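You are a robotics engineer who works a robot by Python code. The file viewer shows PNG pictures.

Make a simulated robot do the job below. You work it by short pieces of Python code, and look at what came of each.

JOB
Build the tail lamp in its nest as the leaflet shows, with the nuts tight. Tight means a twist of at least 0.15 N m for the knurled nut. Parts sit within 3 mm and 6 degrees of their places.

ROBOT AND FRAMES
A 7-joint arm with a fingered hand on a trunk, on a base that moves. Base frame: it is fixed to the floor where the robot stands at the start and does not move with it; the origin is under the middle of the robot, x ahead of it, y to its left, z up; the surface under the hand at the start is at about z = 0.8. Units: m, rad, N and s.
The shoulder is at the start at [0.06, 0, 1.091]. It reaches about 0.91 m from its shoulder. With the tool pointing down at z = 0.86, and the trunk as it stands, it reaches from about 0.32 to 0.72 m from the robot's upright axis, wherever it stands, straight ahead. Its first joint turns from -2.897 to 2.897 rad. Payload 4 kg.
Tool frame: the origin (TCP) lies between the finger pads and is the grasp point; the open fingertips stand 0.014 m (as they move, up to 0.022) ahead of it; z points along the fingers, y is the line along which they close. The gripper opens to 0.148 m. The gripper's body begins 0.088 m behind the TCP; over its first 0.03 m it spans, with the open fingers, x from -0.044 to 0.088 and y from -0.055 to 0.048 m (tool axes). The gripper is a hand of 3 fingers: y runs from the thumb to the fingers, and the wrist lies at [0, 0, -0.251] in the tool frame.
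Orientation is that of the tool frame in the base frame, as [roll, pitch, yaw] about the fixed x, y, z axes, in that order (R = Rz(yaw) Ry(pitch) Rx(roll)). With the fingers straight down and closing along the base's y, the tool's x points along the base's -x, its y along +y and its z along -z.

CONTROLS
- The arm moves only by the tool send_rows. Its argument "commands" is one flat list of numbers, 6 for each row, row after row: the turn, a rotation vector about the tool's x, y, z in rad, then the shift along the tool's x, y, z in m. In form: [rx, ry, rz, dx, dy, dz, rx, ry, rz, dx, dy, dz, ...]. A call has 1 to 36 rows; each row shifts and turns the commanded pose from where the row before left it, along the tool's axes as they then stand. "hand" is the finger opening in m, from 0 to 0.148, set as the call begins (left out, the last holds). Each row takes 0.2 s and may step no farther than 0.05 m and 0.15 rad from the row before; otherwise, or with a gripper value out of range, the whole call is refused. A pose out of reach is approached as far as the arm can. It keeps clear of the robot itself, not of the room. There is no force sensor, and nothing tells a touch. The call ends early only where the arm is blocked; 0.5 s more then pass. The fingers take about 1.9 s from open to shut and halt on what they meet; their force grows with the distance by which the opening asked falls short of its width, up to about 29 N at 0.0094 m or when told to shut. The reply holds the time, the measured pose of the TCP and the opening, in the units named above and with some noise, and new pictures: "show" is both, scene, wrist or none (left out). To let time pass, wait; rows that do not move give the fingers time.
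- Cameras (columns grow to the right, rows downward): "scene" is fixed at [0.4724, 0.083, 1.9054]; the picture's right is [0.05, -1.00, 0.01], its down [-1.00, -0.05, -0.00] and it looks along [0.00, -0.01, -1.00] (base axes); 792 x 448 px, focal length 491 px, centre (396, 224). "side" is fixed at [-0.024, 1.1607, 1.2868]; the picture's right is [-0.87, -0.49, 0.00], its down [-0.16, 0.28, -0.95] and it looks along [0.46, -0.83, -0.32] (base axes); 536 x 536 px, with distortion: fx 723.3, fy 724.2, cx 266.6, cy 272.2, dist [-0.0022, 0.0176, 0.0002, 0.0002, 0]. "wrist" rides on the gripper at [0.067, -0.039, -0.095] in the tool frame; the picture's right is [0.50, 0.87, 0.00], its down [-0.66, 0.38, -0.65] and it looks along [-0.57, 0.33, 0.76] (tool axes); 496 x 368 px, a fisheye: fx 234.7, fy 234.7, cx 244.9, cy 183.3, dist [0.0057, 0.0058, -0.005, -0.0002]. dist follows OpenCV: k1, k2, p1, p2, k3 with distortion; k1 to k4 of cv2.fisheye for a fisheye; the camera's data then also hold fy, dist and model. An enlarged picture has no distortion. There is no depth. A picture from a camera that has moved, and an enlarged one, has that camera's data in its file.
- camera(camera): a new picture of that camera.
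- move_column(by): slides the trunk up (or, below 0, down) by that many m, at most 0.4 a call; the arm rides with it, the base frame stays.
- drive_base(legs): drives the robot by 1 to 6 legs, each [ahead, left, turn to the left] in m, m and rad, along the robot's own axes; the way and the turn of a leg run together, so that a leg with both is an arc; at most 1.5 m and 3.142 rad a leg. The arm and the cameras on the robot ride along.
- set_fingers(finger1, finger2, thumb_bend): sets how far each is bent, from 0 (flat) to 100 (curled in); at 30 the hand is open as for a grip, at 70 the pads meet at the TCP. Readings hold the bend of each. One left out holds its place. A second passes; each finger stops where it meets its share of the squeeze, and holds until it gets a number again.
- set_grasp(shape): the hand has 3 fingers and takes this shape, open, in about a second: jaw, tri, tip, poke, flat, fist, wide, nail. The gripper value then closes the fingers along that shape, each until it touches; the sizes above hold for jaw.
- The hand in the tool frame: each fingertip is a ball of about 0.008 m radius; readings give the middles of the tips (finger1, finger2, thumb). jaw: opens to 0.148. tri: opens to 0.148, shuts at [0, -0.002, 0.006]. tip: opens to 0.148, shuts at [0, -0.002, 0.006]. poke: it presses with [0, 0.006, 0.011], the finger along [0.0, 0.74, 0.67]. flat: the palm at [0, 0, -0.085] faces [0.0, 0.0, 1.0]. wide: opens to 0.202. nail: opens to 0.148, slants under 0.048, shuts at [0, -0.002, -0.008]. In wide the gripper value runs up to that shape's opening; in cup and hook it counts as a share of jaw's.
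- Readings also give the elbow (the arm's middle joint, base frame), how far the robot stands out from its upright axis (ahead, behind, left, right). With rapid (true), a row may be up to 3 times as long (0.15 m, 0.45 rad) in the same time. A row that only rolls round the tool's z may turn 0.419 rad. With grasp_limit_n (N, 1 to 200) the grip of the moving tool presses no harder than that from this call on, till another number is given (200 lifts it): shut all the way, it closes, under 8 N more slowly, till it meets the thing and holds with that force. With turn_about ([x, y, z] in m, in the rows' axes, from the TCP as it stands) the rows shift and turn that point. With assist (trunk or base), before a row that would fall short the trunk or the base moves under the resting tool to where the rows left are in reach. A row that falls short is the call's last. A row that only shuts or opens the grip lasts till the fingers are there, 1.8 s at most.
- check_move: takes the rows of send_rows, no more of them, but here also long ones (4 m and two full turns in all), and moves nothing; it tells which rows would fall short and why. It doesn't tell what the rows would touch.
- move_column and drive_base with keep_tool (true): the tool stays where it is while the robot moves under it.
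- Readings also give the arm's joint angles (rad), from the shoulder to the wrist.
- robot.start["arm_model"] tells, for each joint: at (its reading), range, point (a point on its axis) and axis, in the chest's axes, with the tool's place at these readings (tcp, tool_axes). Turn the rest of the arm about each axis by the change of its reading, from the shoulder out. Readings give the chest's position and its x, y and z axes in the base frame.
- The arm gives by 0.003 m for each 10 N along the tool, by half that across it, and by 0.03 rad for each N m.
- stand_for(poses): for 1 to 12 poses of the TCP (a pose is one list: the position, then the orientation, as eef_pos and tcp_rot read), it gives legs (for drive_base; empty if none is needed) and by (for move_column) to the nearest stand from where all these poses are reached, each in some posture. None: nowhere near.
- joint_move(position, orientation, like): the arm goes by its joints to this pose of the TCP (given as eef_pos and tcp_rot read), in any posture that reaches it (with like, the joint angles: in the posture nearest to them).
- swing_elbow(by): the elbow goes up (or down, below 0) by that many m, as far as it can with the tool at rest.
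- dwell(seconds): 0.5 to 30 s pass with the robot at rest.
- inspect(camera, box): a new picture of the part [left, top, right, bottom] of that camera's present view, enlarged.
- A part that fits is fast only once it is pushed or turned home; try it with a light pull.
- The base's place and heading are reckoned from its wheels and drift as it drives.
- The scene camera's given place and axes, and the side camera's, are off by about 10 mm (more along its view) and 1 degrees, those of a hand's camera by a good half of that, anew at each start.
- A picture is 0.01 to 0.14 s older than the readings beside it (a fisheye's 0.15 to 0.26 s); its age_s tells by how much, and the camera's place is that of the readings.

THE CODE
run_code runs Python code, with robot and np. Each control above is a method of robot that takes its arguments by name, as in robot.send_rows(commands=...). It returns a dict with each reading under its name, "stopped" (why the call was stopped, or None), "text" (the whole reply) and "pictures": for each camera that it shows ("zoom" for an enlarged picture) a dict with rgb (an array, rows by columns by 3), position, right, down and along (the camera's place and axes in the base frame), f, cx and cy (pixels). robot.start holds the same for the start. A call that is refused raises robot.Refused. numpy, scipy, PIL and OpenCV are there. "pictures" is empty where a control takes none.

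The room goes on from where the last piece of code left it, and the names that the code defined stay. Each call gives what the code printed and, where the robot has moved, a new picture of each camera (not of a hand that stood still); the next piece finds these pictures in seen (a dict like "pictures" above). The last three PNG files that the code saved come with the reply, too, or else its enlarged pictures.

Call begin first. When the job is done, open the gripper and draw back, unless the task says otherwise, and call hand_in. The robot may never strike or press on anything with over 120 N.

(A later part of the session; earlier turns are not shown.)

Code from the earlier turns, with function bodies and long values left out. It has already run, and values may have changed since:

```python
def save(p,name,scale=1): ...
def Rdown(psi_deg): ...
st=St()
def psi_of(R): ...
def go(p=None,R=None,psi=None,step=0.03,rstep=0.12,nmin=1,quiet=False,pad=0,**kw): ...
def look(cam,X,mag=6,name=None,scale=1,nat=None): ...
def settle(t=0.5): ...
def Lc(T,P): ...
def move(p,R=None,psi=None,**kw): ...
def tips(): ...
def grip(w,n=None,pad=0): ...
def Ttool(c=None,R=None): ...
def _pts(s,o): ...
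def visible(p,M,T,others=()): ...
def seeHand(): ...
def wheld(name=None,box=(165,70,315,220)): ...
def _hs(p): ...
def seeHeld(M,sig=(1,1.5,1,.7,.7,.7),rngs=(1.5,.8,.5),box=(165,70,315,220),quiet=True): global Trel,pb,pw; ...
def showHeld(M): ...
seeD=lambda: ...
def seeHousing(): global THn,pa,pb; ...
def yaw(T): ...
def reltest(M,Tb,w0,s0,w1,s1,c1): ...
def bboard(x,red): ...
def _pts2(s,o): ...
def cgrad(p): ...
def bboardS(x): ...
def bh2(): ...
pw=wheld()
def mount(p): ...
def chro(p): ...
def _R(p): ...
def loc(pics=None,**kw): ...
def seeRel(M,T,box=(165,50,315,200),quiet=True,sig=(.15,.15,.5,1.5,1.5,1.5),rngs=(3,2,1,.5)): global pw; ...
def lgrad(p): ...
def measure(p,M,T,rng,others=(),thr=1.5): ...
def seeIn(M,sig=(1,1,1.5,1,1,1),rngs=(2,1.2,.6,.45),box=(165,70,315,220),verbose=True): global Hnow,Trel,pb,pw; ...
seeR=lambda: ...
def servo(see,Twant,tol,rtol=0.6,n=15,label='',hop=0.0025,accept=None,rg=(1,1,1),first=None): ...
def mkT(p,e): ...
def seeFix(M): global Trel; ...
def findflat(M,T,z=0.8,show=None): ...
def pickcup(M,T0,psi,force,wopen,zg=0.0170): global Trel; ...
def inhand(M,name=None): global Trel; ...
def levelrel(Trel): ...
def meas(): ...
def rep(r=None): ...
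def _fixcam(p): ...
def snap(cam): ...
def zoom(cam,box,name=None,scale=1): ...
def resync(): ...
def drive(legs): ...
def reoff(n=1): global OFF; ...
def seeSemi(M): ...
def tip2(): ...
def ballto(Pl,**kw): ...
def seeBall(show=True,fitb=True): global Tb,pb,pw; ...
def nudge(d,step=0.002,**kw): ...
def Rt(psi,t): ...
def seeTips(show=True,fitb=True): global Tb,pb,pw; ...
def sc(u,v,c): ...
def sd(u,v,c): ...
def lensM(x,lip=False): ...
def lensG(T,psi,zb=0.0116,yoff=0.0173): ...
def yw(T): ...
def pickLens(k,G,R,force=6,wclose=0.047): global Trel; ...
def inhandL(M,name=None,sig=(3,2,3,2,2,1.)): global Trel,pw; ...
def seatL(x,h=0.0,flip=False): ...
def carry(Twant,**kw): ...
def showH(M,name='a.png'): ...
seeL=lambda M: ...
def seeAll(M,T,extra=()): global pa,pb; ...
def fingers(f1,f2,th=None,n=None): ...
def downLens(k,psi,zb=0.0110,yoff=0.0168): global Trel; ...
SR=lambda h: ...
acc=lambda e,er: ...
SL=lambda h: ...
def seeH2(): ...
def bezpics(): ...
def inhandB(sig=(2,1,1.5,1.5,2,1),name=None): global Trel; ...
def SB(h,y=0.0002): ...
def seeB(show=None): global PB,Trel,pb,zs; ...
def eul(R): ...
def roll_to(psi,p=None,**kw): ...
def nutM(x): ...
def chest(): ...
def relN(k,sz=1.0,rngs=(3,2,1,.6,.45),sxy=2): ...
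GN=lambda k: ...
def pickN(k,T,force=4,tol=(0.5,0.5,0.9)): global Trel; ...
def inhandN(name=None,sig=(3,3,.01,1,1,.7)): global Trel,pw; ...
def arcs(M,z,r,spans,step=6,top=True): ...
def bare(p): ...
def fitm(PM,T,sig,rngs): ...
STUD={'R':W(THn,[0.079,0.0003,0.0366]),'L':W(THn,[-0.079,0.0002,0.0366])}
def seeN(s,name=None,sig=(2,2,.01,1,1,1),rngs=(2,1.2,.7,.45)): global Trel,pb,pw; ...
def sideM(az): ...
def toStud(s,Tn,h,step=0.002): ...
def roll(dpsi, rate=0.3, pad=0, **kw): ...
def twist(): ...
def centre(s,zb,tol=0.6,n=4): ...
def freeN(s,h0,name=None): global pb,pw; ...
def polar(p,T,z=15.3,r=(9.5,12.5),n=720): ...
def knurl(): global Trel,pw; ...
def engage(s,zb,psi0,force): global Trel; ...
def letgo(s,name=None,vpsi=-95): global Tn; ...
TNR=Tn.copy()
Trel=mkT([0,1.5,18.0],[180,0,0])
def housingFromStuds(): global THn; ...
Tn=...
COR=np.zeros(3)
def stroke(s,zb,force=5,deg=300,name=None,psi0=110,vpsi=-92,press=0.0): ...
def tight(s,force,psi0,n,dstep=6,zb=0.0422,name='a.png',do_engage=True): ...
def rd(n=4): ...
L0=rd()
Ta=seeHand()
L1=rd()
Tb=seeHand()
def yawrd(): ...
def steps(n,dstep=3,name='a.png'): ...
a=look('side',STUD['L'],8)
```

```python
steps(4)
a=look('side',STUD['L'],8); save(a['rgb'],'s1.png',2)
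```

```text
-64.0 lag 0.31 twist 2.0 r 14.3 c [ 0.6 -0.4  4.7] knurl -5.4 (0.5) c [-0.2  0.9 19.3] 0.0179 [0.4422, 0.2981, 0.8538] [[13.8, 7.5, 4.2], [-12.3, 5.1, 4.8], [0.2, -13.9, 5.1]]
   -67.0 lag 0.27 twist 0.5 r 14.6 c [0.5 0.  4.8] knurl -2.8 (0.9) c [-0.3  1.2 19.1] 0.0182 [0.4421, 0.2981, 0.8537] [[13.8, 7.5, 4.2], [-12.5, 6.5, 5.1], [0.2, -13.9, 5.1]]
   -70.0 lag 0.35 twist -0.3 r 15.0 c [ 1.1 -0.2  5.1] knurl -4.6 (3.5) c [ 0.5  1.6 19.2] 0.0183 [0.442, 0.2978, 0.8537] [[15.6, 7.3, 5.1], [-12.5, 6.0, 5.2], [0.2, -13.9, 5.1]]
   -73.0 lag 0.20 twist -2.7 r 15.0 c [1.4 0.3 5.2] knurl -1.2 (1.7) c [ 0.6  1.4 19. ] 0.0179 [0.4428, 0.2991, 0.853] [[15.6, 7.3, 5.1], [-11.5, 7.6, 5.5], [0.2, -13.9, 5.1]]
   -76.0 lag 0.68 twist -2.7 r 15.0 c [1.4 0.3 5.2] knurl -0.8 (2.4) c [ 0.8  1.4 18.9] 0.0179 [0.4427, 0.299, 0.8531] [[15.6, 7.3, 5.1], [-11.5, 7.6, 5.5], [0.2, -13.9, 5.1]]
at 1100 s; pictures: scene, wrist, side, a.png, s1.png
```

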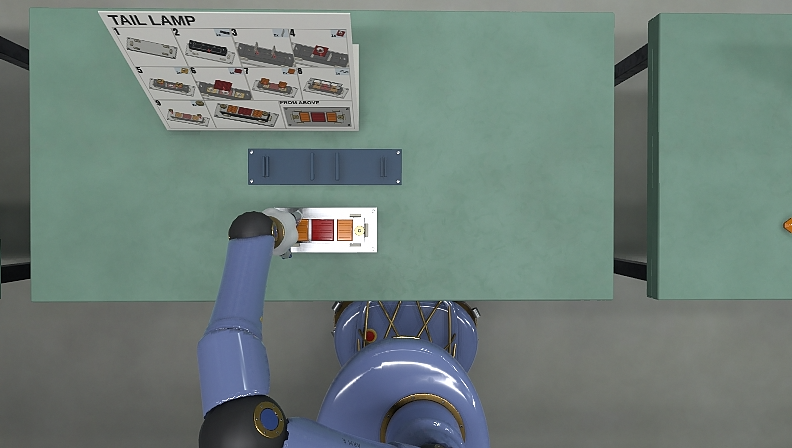

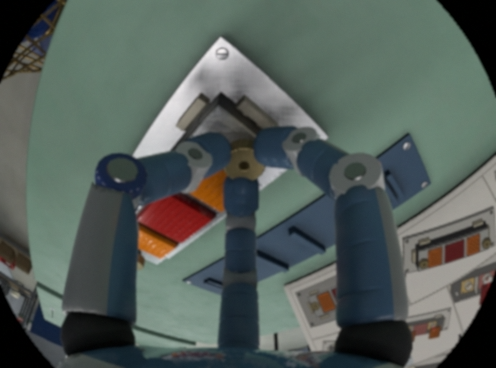

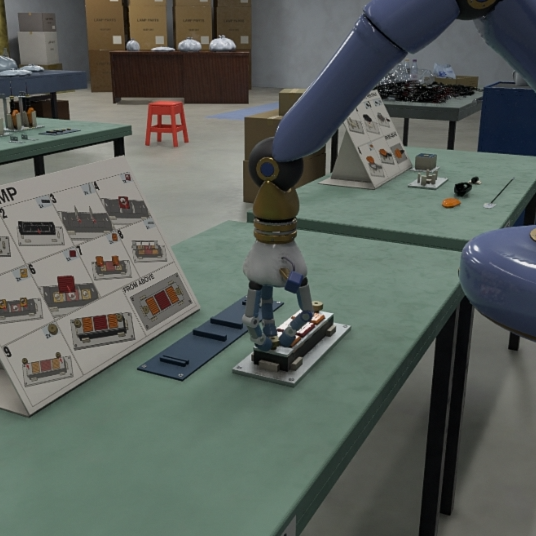

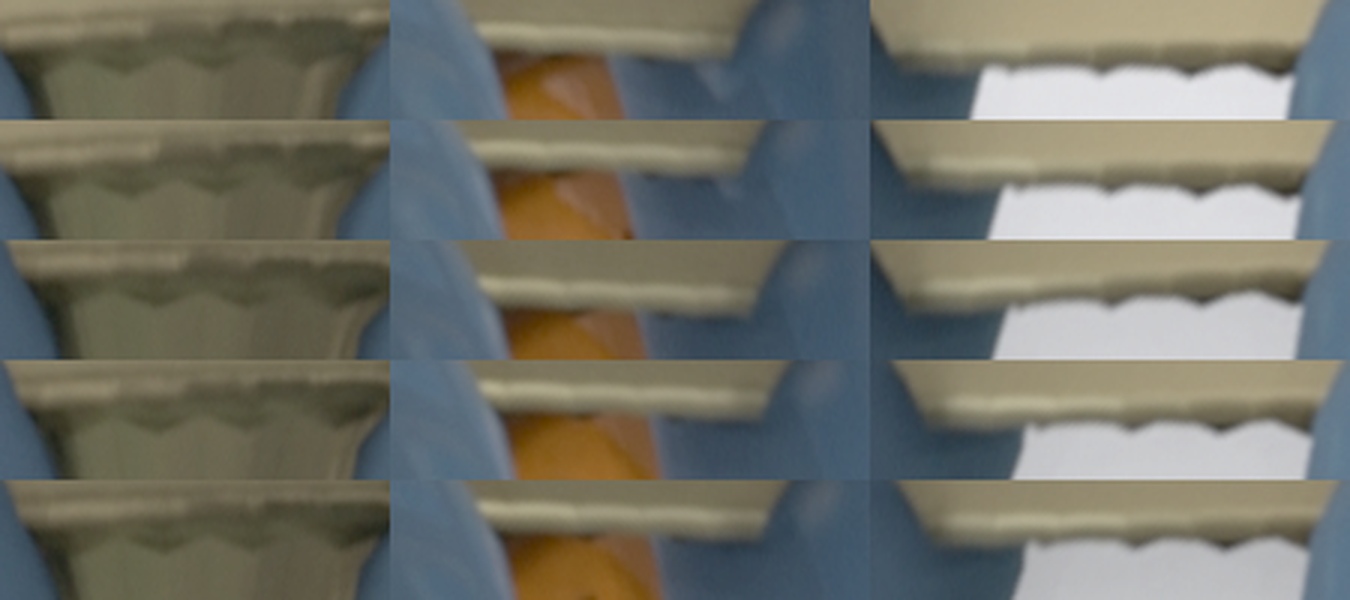

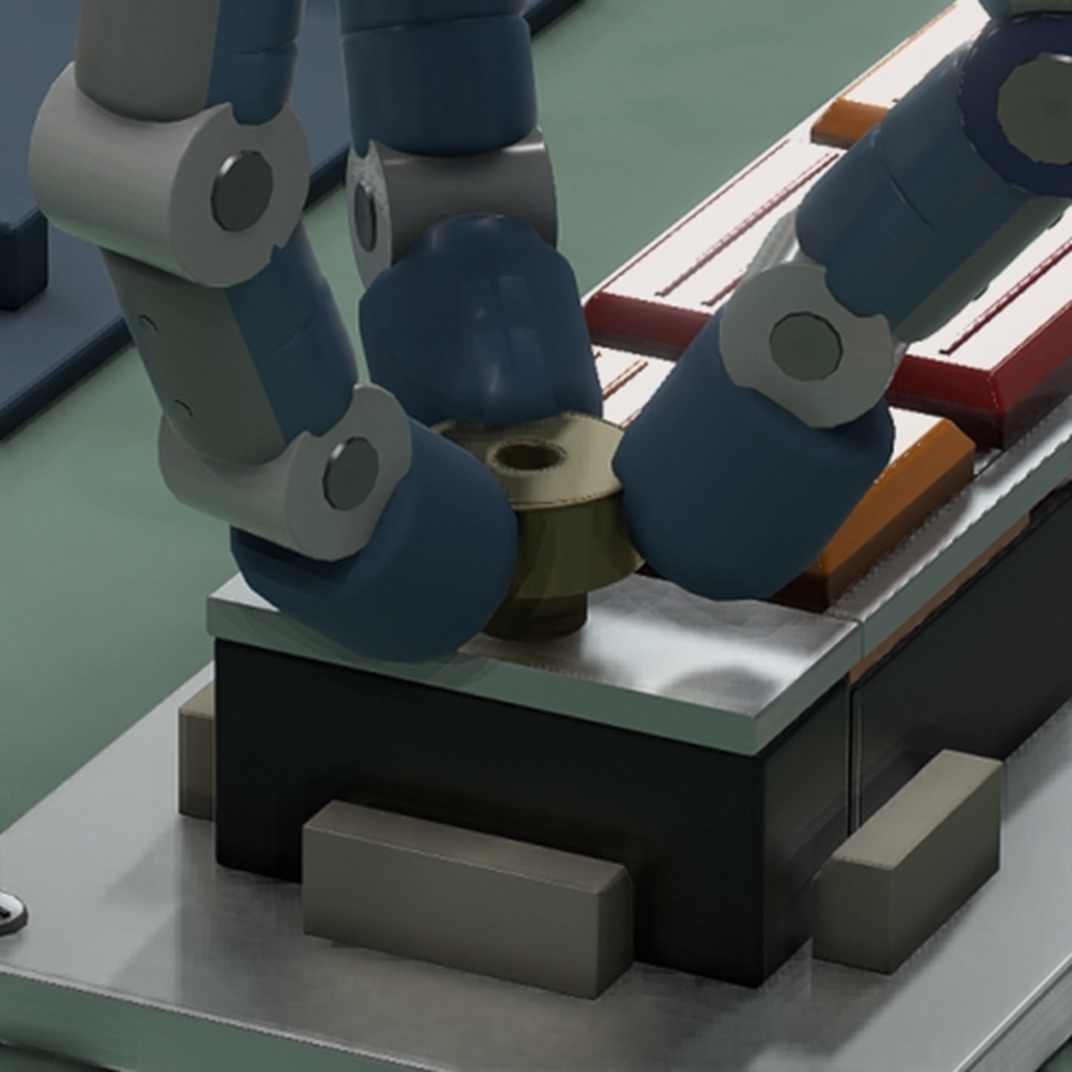

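```python
def hp(n=2):
    Ts=[seeHand() for i in range(n)]
    for T in Ts: print('   ',(T[:3,3]*1000).round(2),'psi %.3f'%psi_of(T[:3,:3]),'tilt',np.degrees(T[:2,2]).round(3))
    return Ts
def spring():
    A=hp(); wa=robot.camera(camera='wrist')['pictures']['wrist']
    grip(0.030,10); settle(0.5)
    B=hp(); wb=robot.camera(camera='wrist')['pictures']['wrist']
    d=np.mean([psi_of(T[:3,:3]) for T in A])-np.mean([psi_of(T[:3,:3]) for T in B])
    print('spring-back %.3f deg -> %.3f N m'%(d,np.radians(d)/0.03))
    return A,B,wa,wb
SP=spring()
save(np.hstack([SP[2]['rgb'],SP[3]['rgb']]),'a.png',2)
```

```text
[441.97 298.29 853.64] psi -75.151 tilt [0.192 0.078]
    [441.98 298.29 853.67] psi -75.154 tilt [0.183 0.079]
grip t 1101.5 w 0.0303 [62.0, 63.0, 62.0] [[19.8, 10.6, 6.4], [-19.1, 11.9, 4.7], [-0.6, -23.1, 6.2]]
    [442.15 301.38 855.35] psi -75.766 tilt [0.263 0.115]
    [442.16 301.38 855.35] psi -75.766 tilt [0.263 0.114]
spring-back 0.613 deg -> 0.357 N m
at 1102 s; pictures: scene, wrist, side, a.png
```

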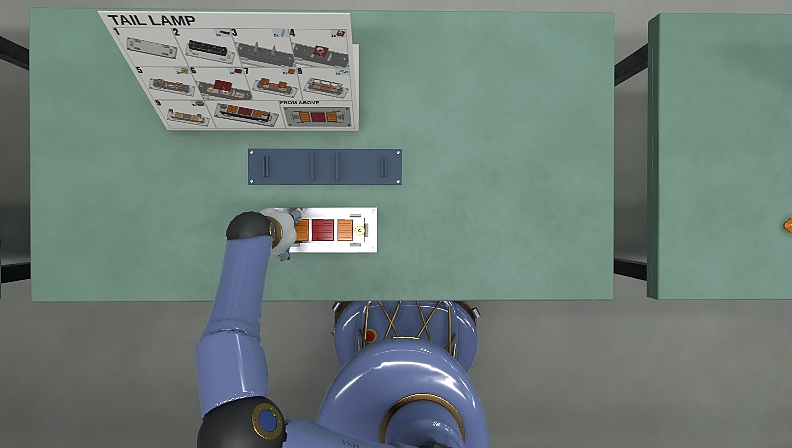

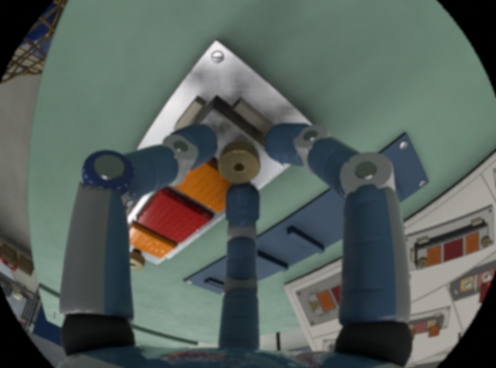

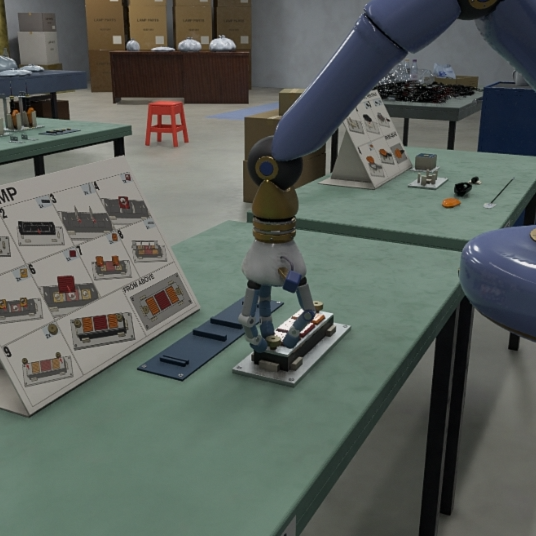

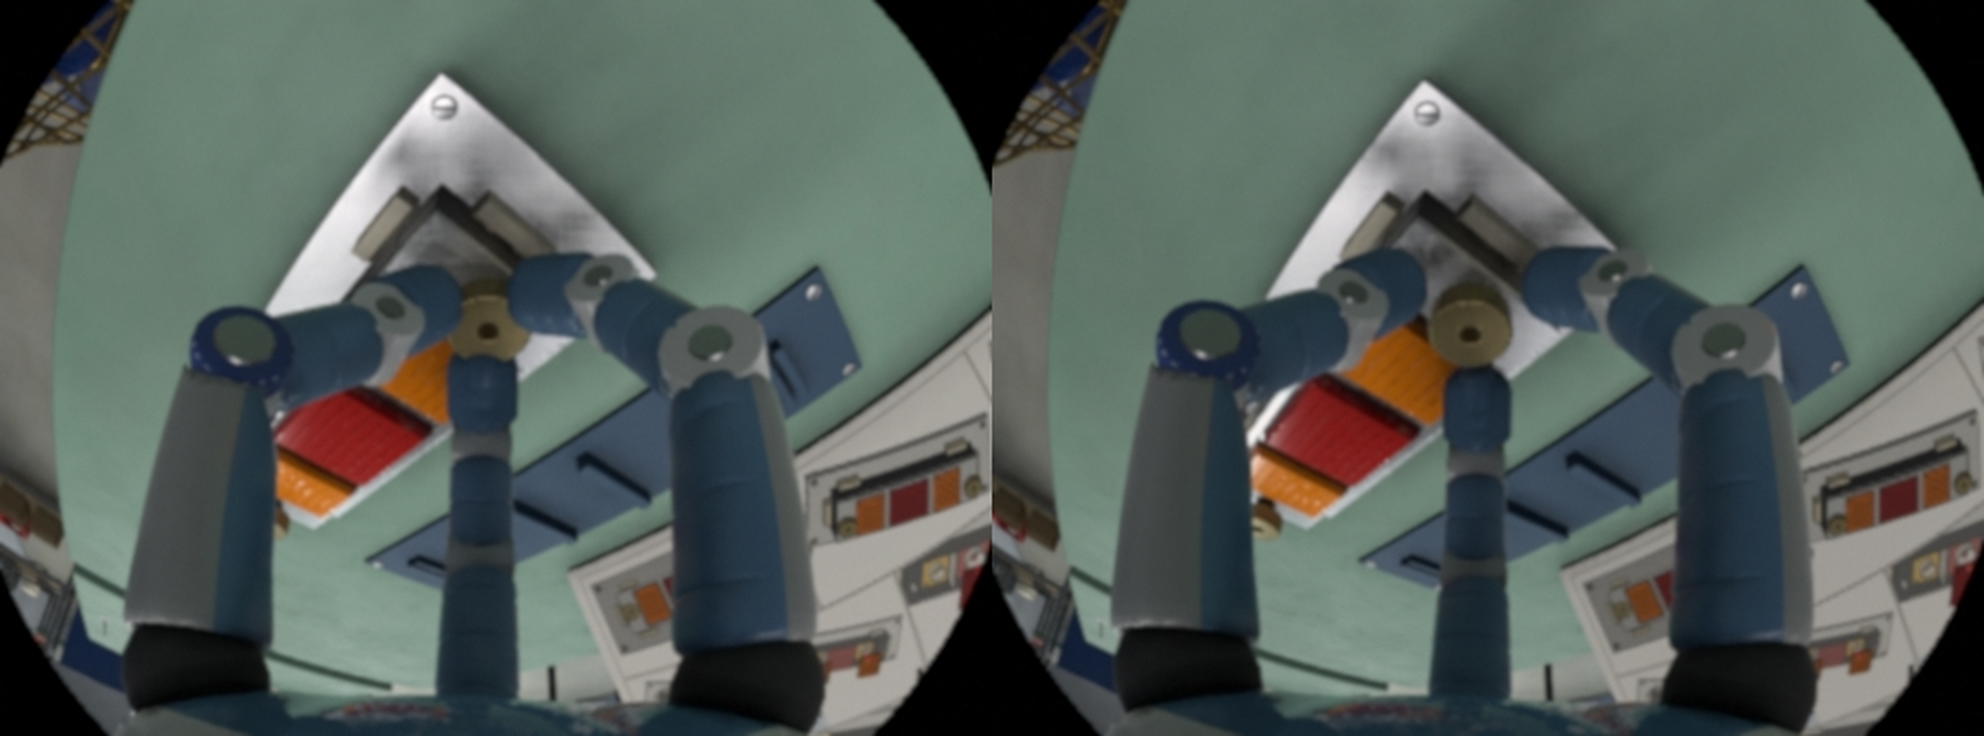

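```python
letgo('L',None,vpsi=-92); TNL=Tn.copy()
go(st.p+[0,0,0.025],step=0.008,quiet=True)
move([STUD['R'][0],STUD['R'][1],st.p[2]],psi=-95,step=0.02,pad=2,quiet=True); st.psi=-95.
move([STUD['R'][0],STUD['R'][1],0.808+0.0415+0.006+0.016],psi=-95,step=0.008,pad=2,quiet=True); settle()
Tn=TNR.copy(); Tn=freeN('R',-0.0085,'a.png'); COR=np.zeros(3)
print(st.r['joint angles'],STUD)
```

```text
grip t 1102.7 w 0.0316 [61.0, 62.0, 62.0] [[21.1, 11.9, 5.1], [-19.5, 11.7, 4.4], [0.6, -23.9, 6.4]]
free nut - stud [ 0.98 -0.76 -8.6 ] tilt [-0.   0.3]
world knurl phase -3.9 (0.6)
free nut - stud [-0.77  0.14 -8.37] tilt [-0.1  0.3]
[-0.859, 0.735, -0.597, 2.053, 0.756, 0.583, -0.19] {'R': array([0.4496, 0.1415, 0.8445]), 'L': array([0.4428, 0.2992, 0.8446])}
at 1111 s; pictures: scene, wrist, side, a.png
```

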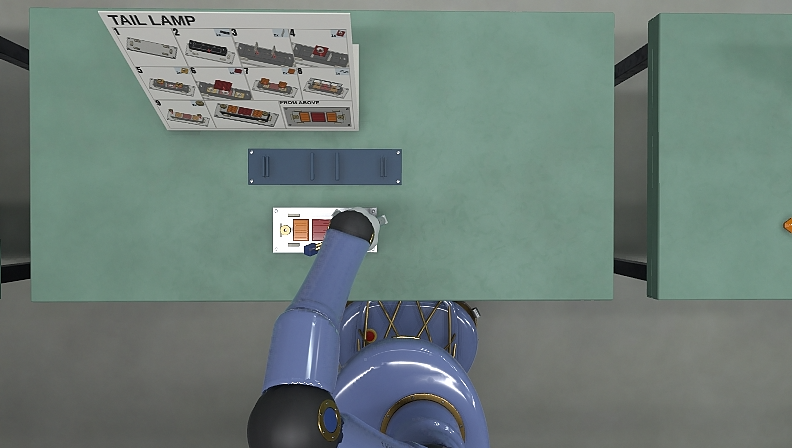

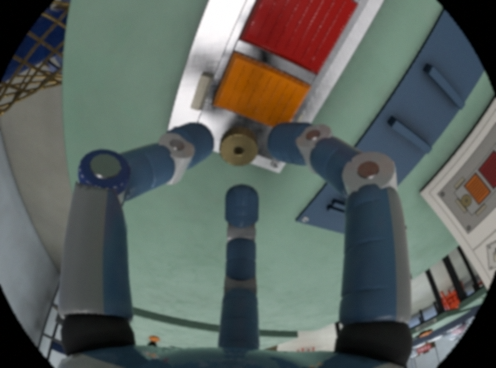

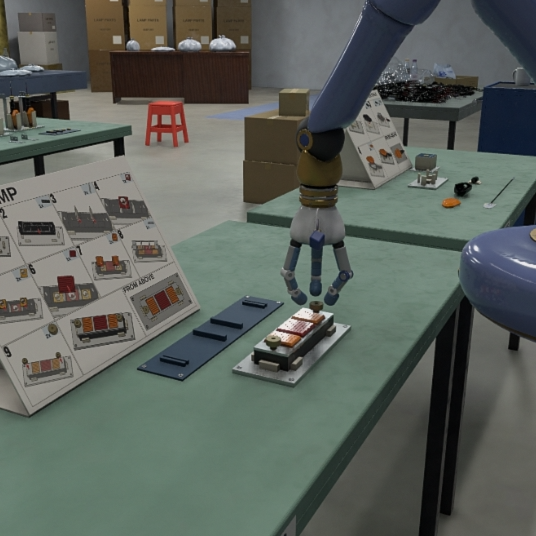

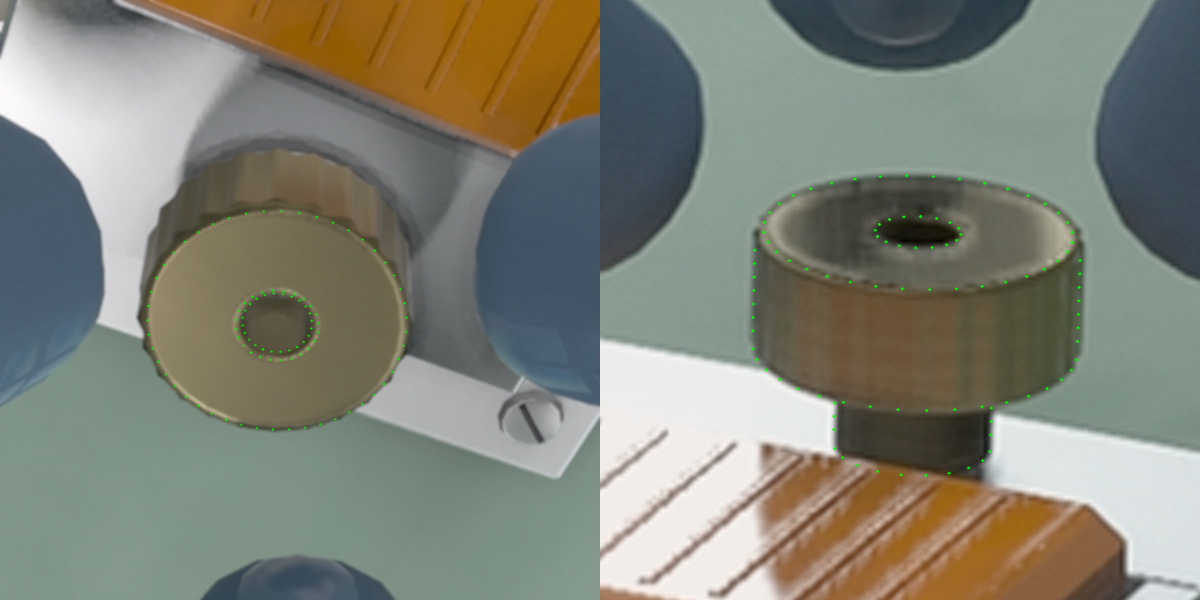

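```python
engage('R',0.0418,-100,24)
def steps2(n,dstep=5,name='a.png',stop=0.85):
    strips=[]
    for i in range(n+1):
        if i: roll(-dstep,rate=0.045); settle(0.5)
        T=seeHand(); lag=psi_of(T[:3,:3])-st.psi
        k=knurl(); Tq=Ttool(*pw['tcp'])@Trel; print('  ',round(st.psi,1),'lag %.2f'%lag,((T[:3,3]-st.p)*1000).round(1),k,st.r['gripper_width'])
        im=polar(pw,Tq,r=(9.8,12.8)); im=np.hstack([im[:,0:130],im[:,230:390],im[:,450:610]]); strips.append((255*(im/255.)**0.6).astype(np.uint8))
        if lag>stop: break
    save(np.vstack(strips),name,3 if n<=12 else 2)
steps2(7)
a=look('side',STUD['R'],8); save(a['rgb'],'s1.png',2)
```

```text
0 e mm [1.38 0.4  0.79] deg [-0.3   0.25 -0.15] 
 1 e mm [ 0.42  0.55 -0.52] deg [-0.13 -0.04 -0.1 ] OK
grip t 1115.2 w 0.0148 [66.0, 66.0, 66.0] [[13.8, 8.3, 6.2], [-12.7, 6.8, 7.1], [-0.4, -14.4, 5.0]]
twist -0.3 r 15.2 c [0.1 0.5 5.4] knurl -0.7 (0.3) c [-0.3  1.3 20. ]
   -100.0 lag 0.18 [ 0.1  0.1 -2.6] knurl -0.8 (0.4) c [-0.2  1.3 19.9] 0.0149
   -105.0 lag 0.32 [-0.3 -0.1 -2.8] knurl -4.1 (2.0) c [ 0.2  1.4 19.9] 0.0149
   -110.0 lag 0.36 [-0.4 -0.3 -2.6] knurl -0.0 (1.9) c [ 0.8  1.7 19.9] 0.0154
   -115.0 lag 0.53 [-0.8  0.3 -2.5] knurl 0.4 (1.7) c [ 0.9  1.7 19.8] 0.0157
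   -120.0 lag 0.41 [-0.4  0.9 -2.1] knurl -0.6 (1.6) c [ 0.7  1.6 19.8] 0.0157
   -125.0 lag 0.56 [-0.   0.8 -1.7] knurl 0.3 (1.1) c [ 0.5  1.6 19.9] 0.0154
   -130.0 lag 0.61 [ 0.2  0.6 -2.1] knurl -3.4 (3.2) c [-0.   1.7 19.8] 0.0154
   -135.0 lag 0.49 [-0.5  0.2 -2.8] knurl -2.9 (3.5) c [ 0.1  1.7 19.7] 0.0156
at 1126 s; pictures: scene, wrist, side, a.png, s1.png
```

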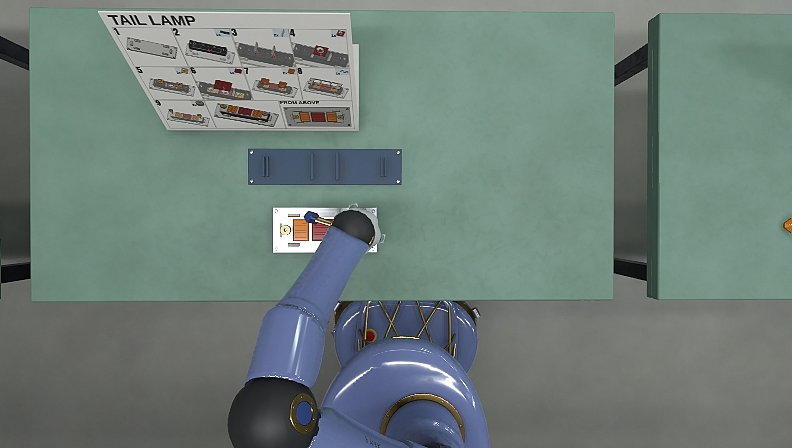

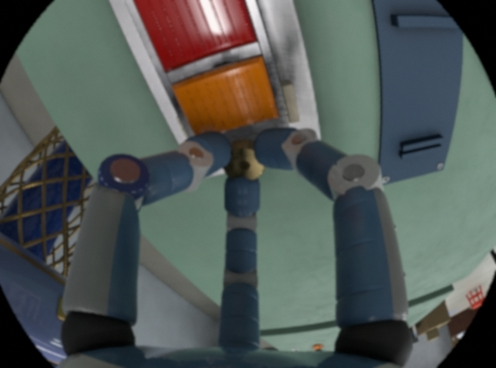

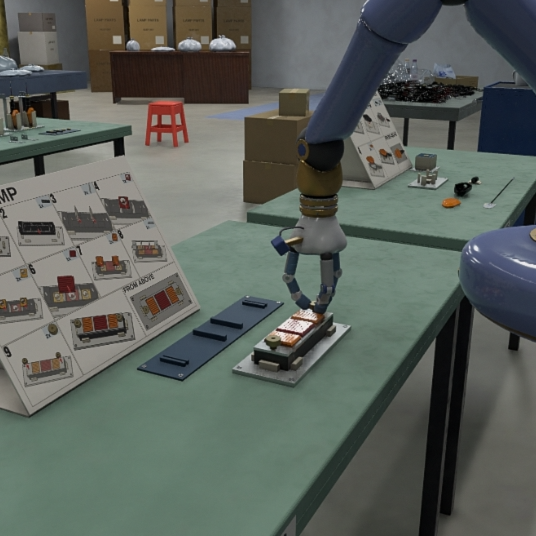

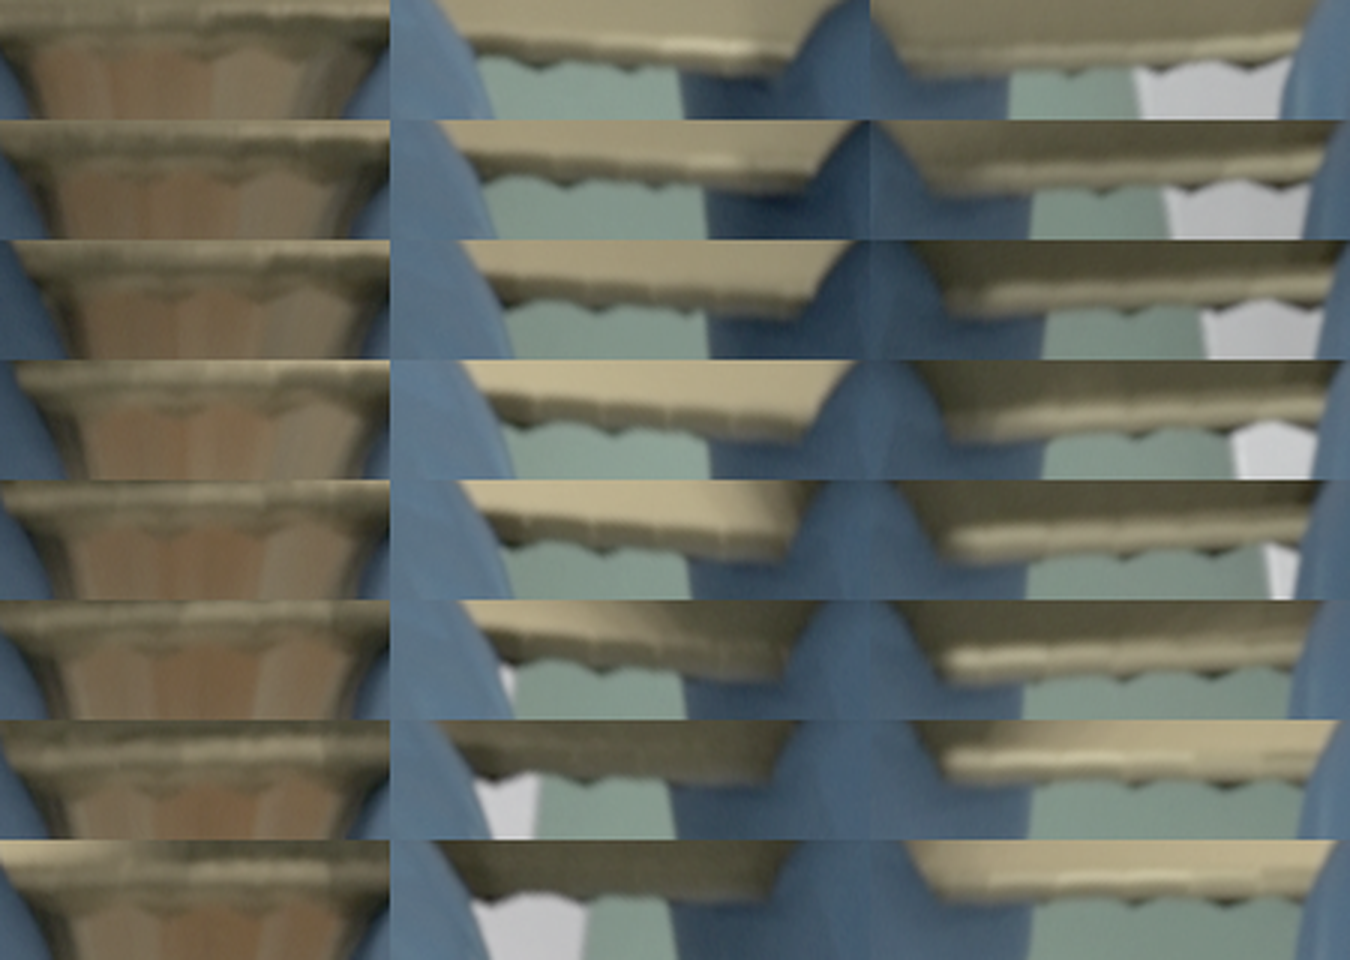

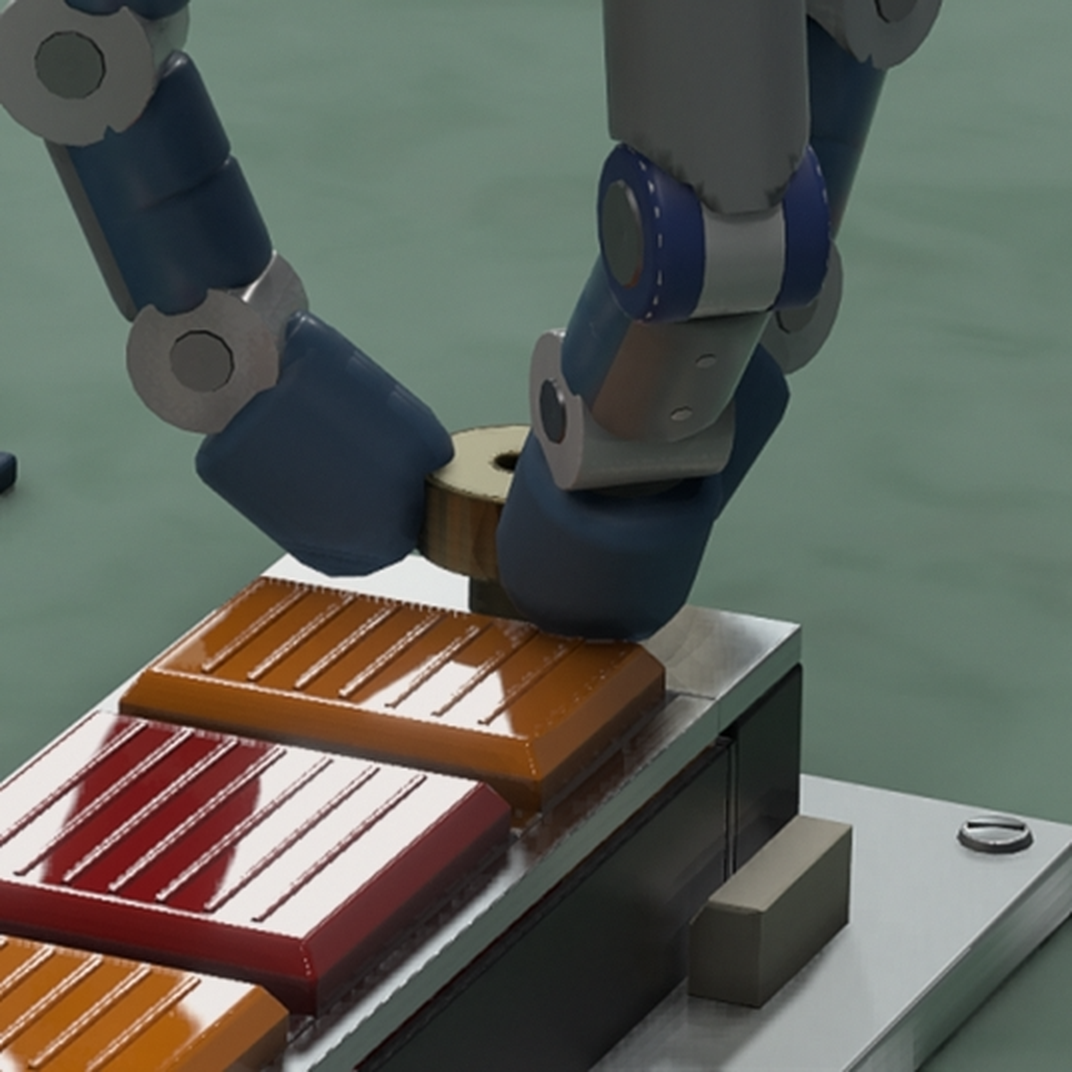

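```python
SP=spring()
letgo('R',None,vpsi=-95)
engage('R',0.0418,-100,24)
steps2(7,stop=0.9)
```

```text
[448.67 140.93 853.8 ] psi -134.505 tilt [-0.298  0.   ]
    [448.67 140.92 853.8 ] psi -134.508 tilt [-0.301  0.001]
grip t 1127.2 w 0.033 [62.0, 62.0, 60.0] [[20.2, 12.5, 6.3], [-20.1, 12.4, 5.5], [0.0, -23.8, 5.0]]
    [449.52 140.73 855.26] psi -134.783 tilt [-0.357  0.065]
    [449.52 140.74 855.26] psi -134.783 tilt [-0.356  0.063]
spring-back 0.276 deg -> 0.161 N m
grip t 1128.1 w 0.0318 [61.0, 61.0, 62.0] [[21.2, 12.2, 5.6], [-20.7, 13.1, 6.2], [0.1, -24.4, 6.3]]
free nut - stud [-0.19  1.   -8.32] tilt [-0.1  0.4]
world knurl phase -2.3 (5.3)
 0 e mm [0.97 0.29 0.2 ] deg [0.12 0.1  0.05] 
 1 e mm [ 0.81  0.08 -0.37] deg [0.16 0.16 0.02] 
 2 e mm [-0.14 -0.3   0.23] deg [-0.34  0.2  -0.15] OK
grip t 1138.2 w 0.0162 [66.0, 66.0, 65.0] [[14.1, 8.3, 6.9], [-12.7, 8.7, 6.2], [0.3, -15.4, 5.3]]
twist -2.1 r 15.0 c [-0.   0.4  5.8] knurl -7.4 (2.2) c [-1.4  0.7 19.3]
   -100.0 lag 0.10 [ 0.7  0.9 -2.6] knurl -7.3 (2.4) c [-1.4  0.6 19.2] 0.0158
   -105.0 lag 0.28 [ 0.2  1.1 -2.8] knurl -3.6 (0.5) c [-1.8  1.1 19.2] 0.0159
   -110.0 lag 0.45 [ 0.1  0.9 -2.8] knurl 1.0 (0.3) c [-1.4  1.  19.3] 0.0159
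   -115.0 lag 0.42 [ 0.9  0.1 -2.2] knurl 5.0 (0.7) c [-0.4 -0.2 19.3] 0.0154
   -120.0 lag 0.34 [ 1.  -0.7 -2.4] knurl -3.8 (1.6) c [ 0.1 -1.6 19.4] 0.0157
   -125.0 lag 0.53 [ 1.2 -1.5 -2.4] knurl -3.0 (1.6) c [ 0.2 -1.9 19.4] 0.0158
   -130.0 lag 0.17 [ 0.8 -1.7 -2.2] knurl 1.7 (2.9) c [ 0.6 -1.9 19.3] 0.0157
   -135.0 lag 0.55 [ 0.6 -1.7 -2.2] knurl 0.9 (1.0) c [ 0.7 -1.9 19.1] 0.0164
at 1148 s; pictures: scene, wrist, side, a.png
```

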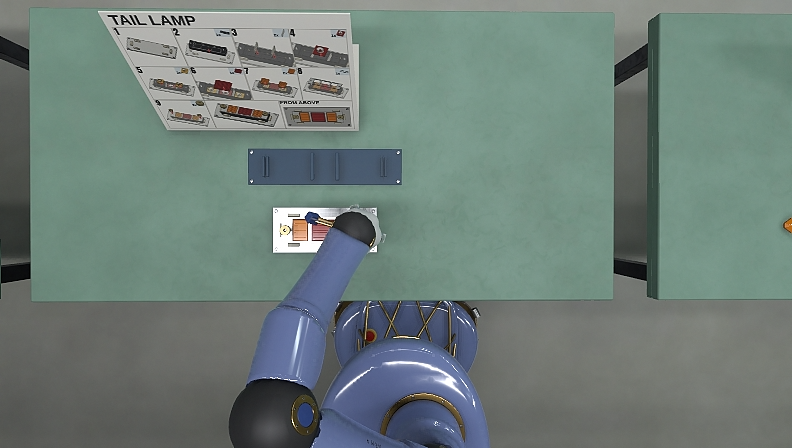

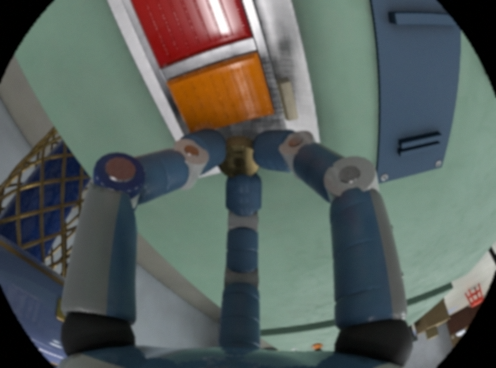

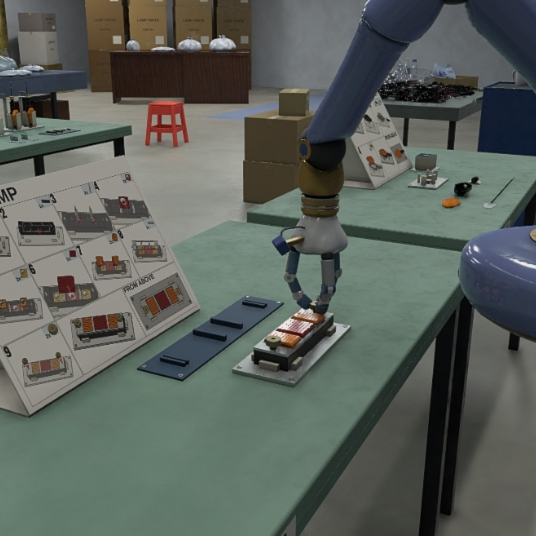

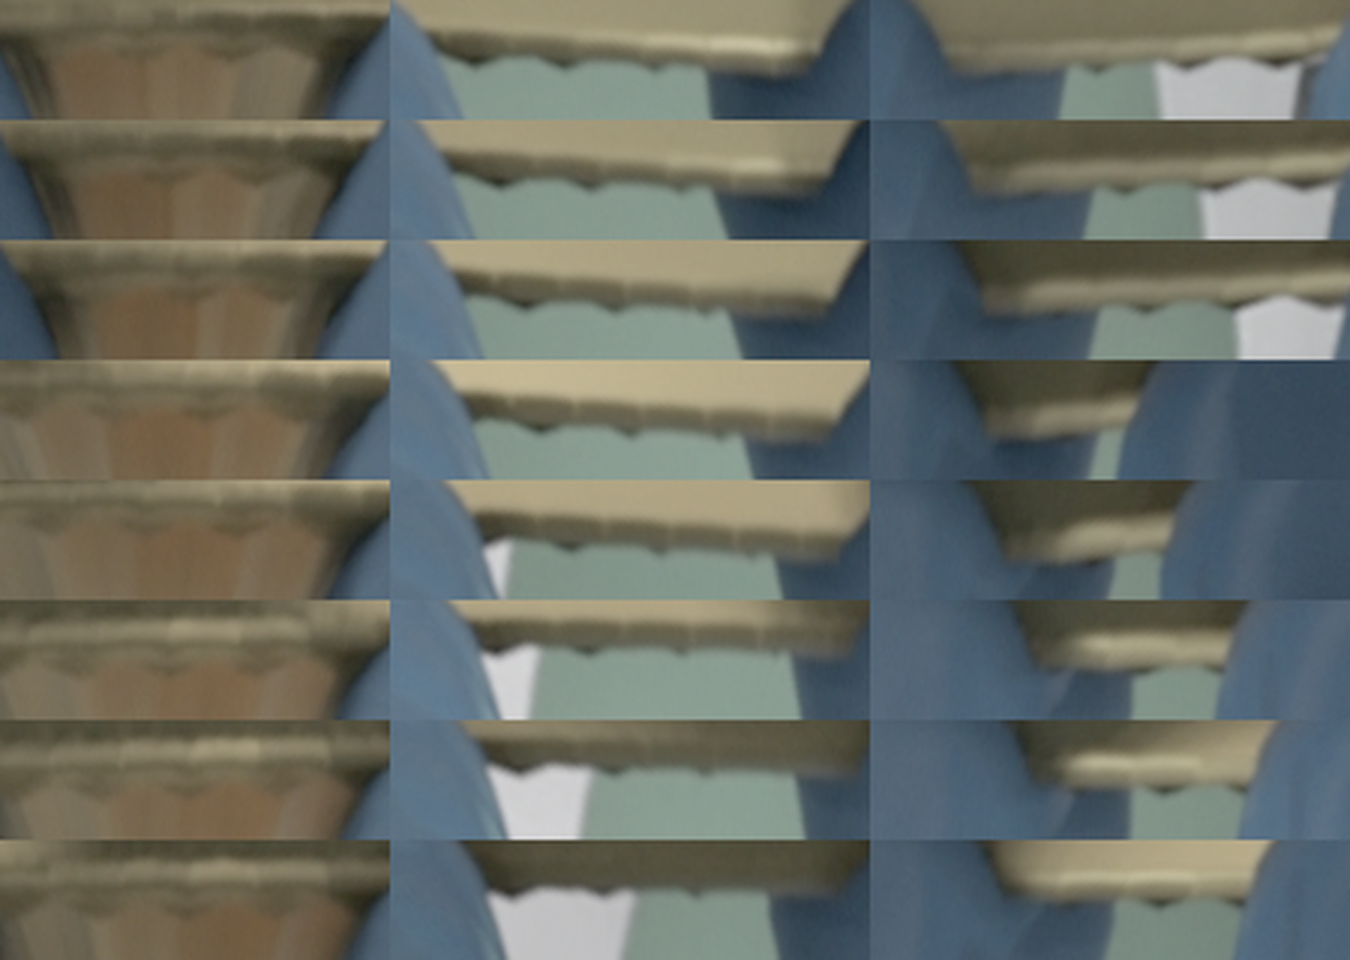

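```python
SP=spring()
letgo('R',None,vpsi=-95)
def engage2(s,zb,psi0,force,off=(0.0,0.0)):
    # off: where the nut's axis is to lie in the tool's x, y (mm) before the grip
    global Trel
    roll(psi0-st.psi,rate=0.35,pad=1)
    R=Rdown(psi0); o=R@np.array([off[0],off[1],0])/1000
    P=np.array([STUD[s][0],STUD[s][1],0.808+zb+0.006])-o
    move(P+[0,0,0.0003]+COR,psi=psi0,step=0.004,pad=2,quiet=True)
    T,ok=servo(seeH2,Ttool(P,R),[0.45,0.45,0.6],rtol=1.0,n=5,rg=(1,1,0),hop=0)
    COR[:]=0.5*COR+0.5*(st.p-P-[0,0,0.0003])
    Trel=mkT(Lc(T,Tn[:3,3])*1000,[180,0,0]); print('before',(Trel[:3,3]*1000).round(1))
    grip(0.0,force); settle(1.0); print(twist(),knurl())
engage2('R',0.0418,-100,29,off=(0.6,0.3))
```

```text
[449.34 139.3  854.15] psi -134.451 tilt [ 0.222 -0.155]
    [449.34 139.3  854.15] psi -134.450 tilt [ 0.222 -0.155]
grip t 1149.5 w 0.0347 [62.0, 62.0, 60.0] [[20.4, 12.6, 5.9], [-20.1, 11.7, 6.0], [0.2, -25.3, 5.1]]
    [448.38 141.2  855.73] psi -134.704 tilt [0.117 0.032]
    [448.39 141.21 855.73] psi -134.704 tilt [0.114 0.031]
spring-back 0.254 deg -> 0.148 N m
grip t 1150.6 w 0.0353 [61.0, 61.0, 60.0] [[21.5, 11.5, 6.3], [-21.1, 12.4, 6.0], [0.1, -26.3, 5.8]]
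free nut - stud [-0.22  0.05 -8.33] tilt [-0.   0.3]
world knurl phase 2.1 (2.6)
 0 e mm [ 0.37  0.81 -0.29] deg [-0.17 -0.05  0.01] 
 1 e mm [ 0.39  0.32 -0.67] deg [-0.04  0.14  0.01] 
 2 e mm [-0.25  0.24 -0.55] deg [0.1  0.11 0.06] OK
before [ 0.8  0.1 20.1]
grip t 1160.0 w 0.0191 [66.0, 68.0, 65.0] [[14.8, 8.8, 4.7], [-12.3, 7.1, 4.9], [-0.1, -13.7, 4.3]]
twist 0.2 r 15.1 c [0.8 0.7 4.6] knurl -1.8 (1.1) c [-0.2  2.5 19.9]
at 1161 s; pictures: scene, wrist, side, 3665_zoom.png, 3666_zoom.png, 3669_zoom.png
```

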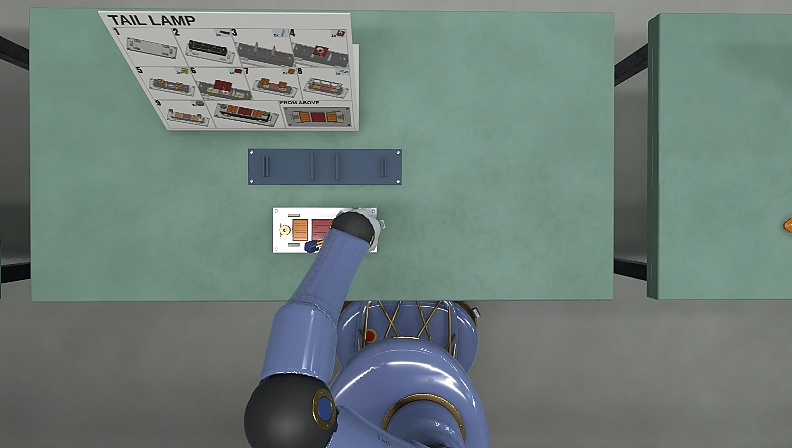

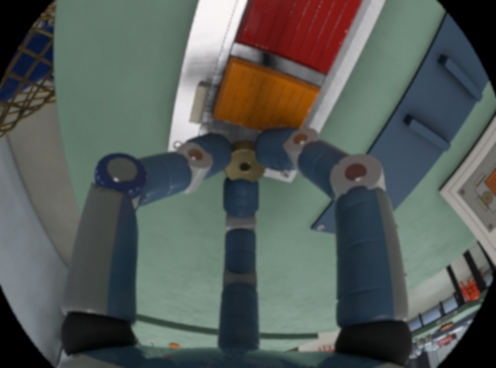

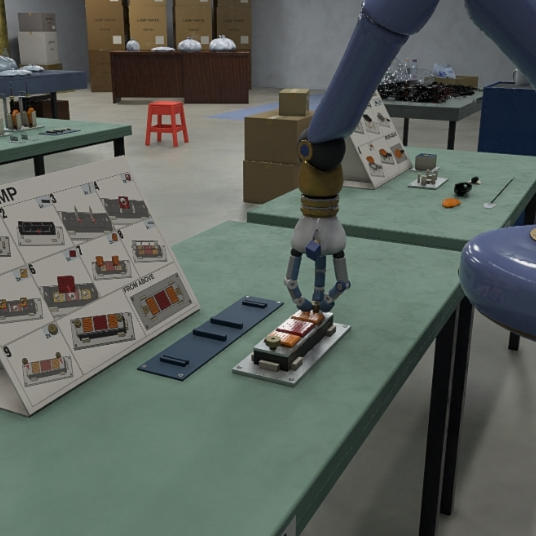

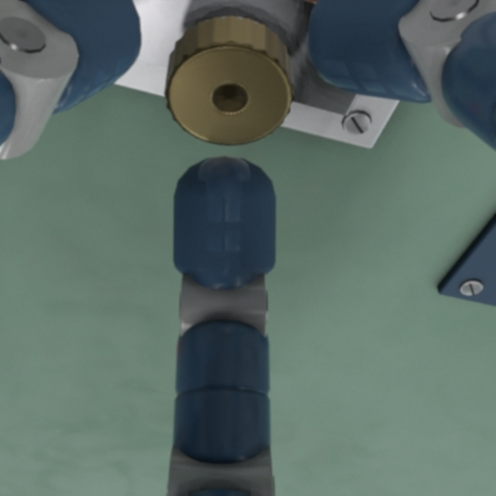

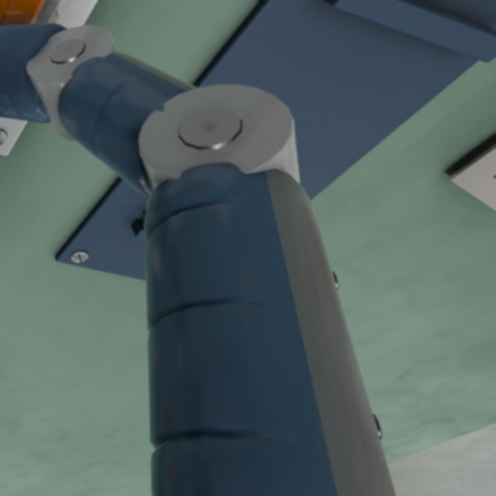

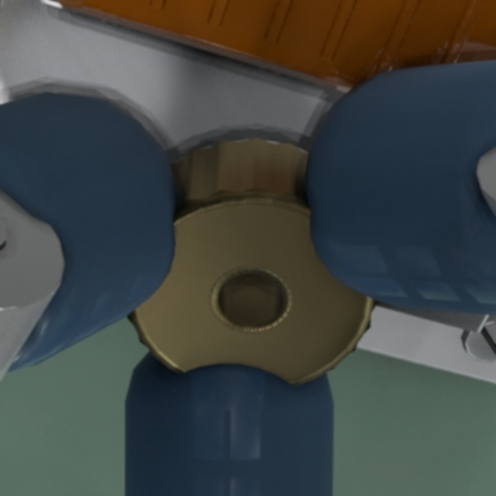

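```python
steps2(7,dstep=4.5,stop=0.9)
```

```text
-100.0 lag 0.12 [ 0.6  0.2 -1.9] knurl -1.9 (1.4) c [-0.1  2.5 19.8] 0.019
   -104.5 lag 0.15 [ 0.1 -0.1 -2.3] knurl -1.1 (0.3) c [ 0.2  2.6 19.6] 0.0189
   -109.0 lag 0.19 [-0.5  0.3 -2.4] knurl -4.1 (1.1) c [ 0.1  2.8 19.5] 0.0189
   -113.5 lag 0.46 [ 0.   1.3 -2.6] knurl -2.6 (1.9) c [-0.2  2.6 19.3] 0.0185
   -118.0 lag 0.35 [ 0.5  1.7 -2.8] knurl -0.7 (0.9) c [-1.4  2.3 19.2] 0.0187
   -122.5 lag 0.60 [ 0.5  1.8 -2.7] knurl -4.5 (2.0) c [-1.8  2.3 19.4] 0.019
   -127.0 lag 0.92 [ 0.5  2.4 -2.8] knurl 4.3 (1.6) c [-2.7  2.4 19.3] 0.019
at 1169 s; pictures: scene, wrist, side, a.png
```

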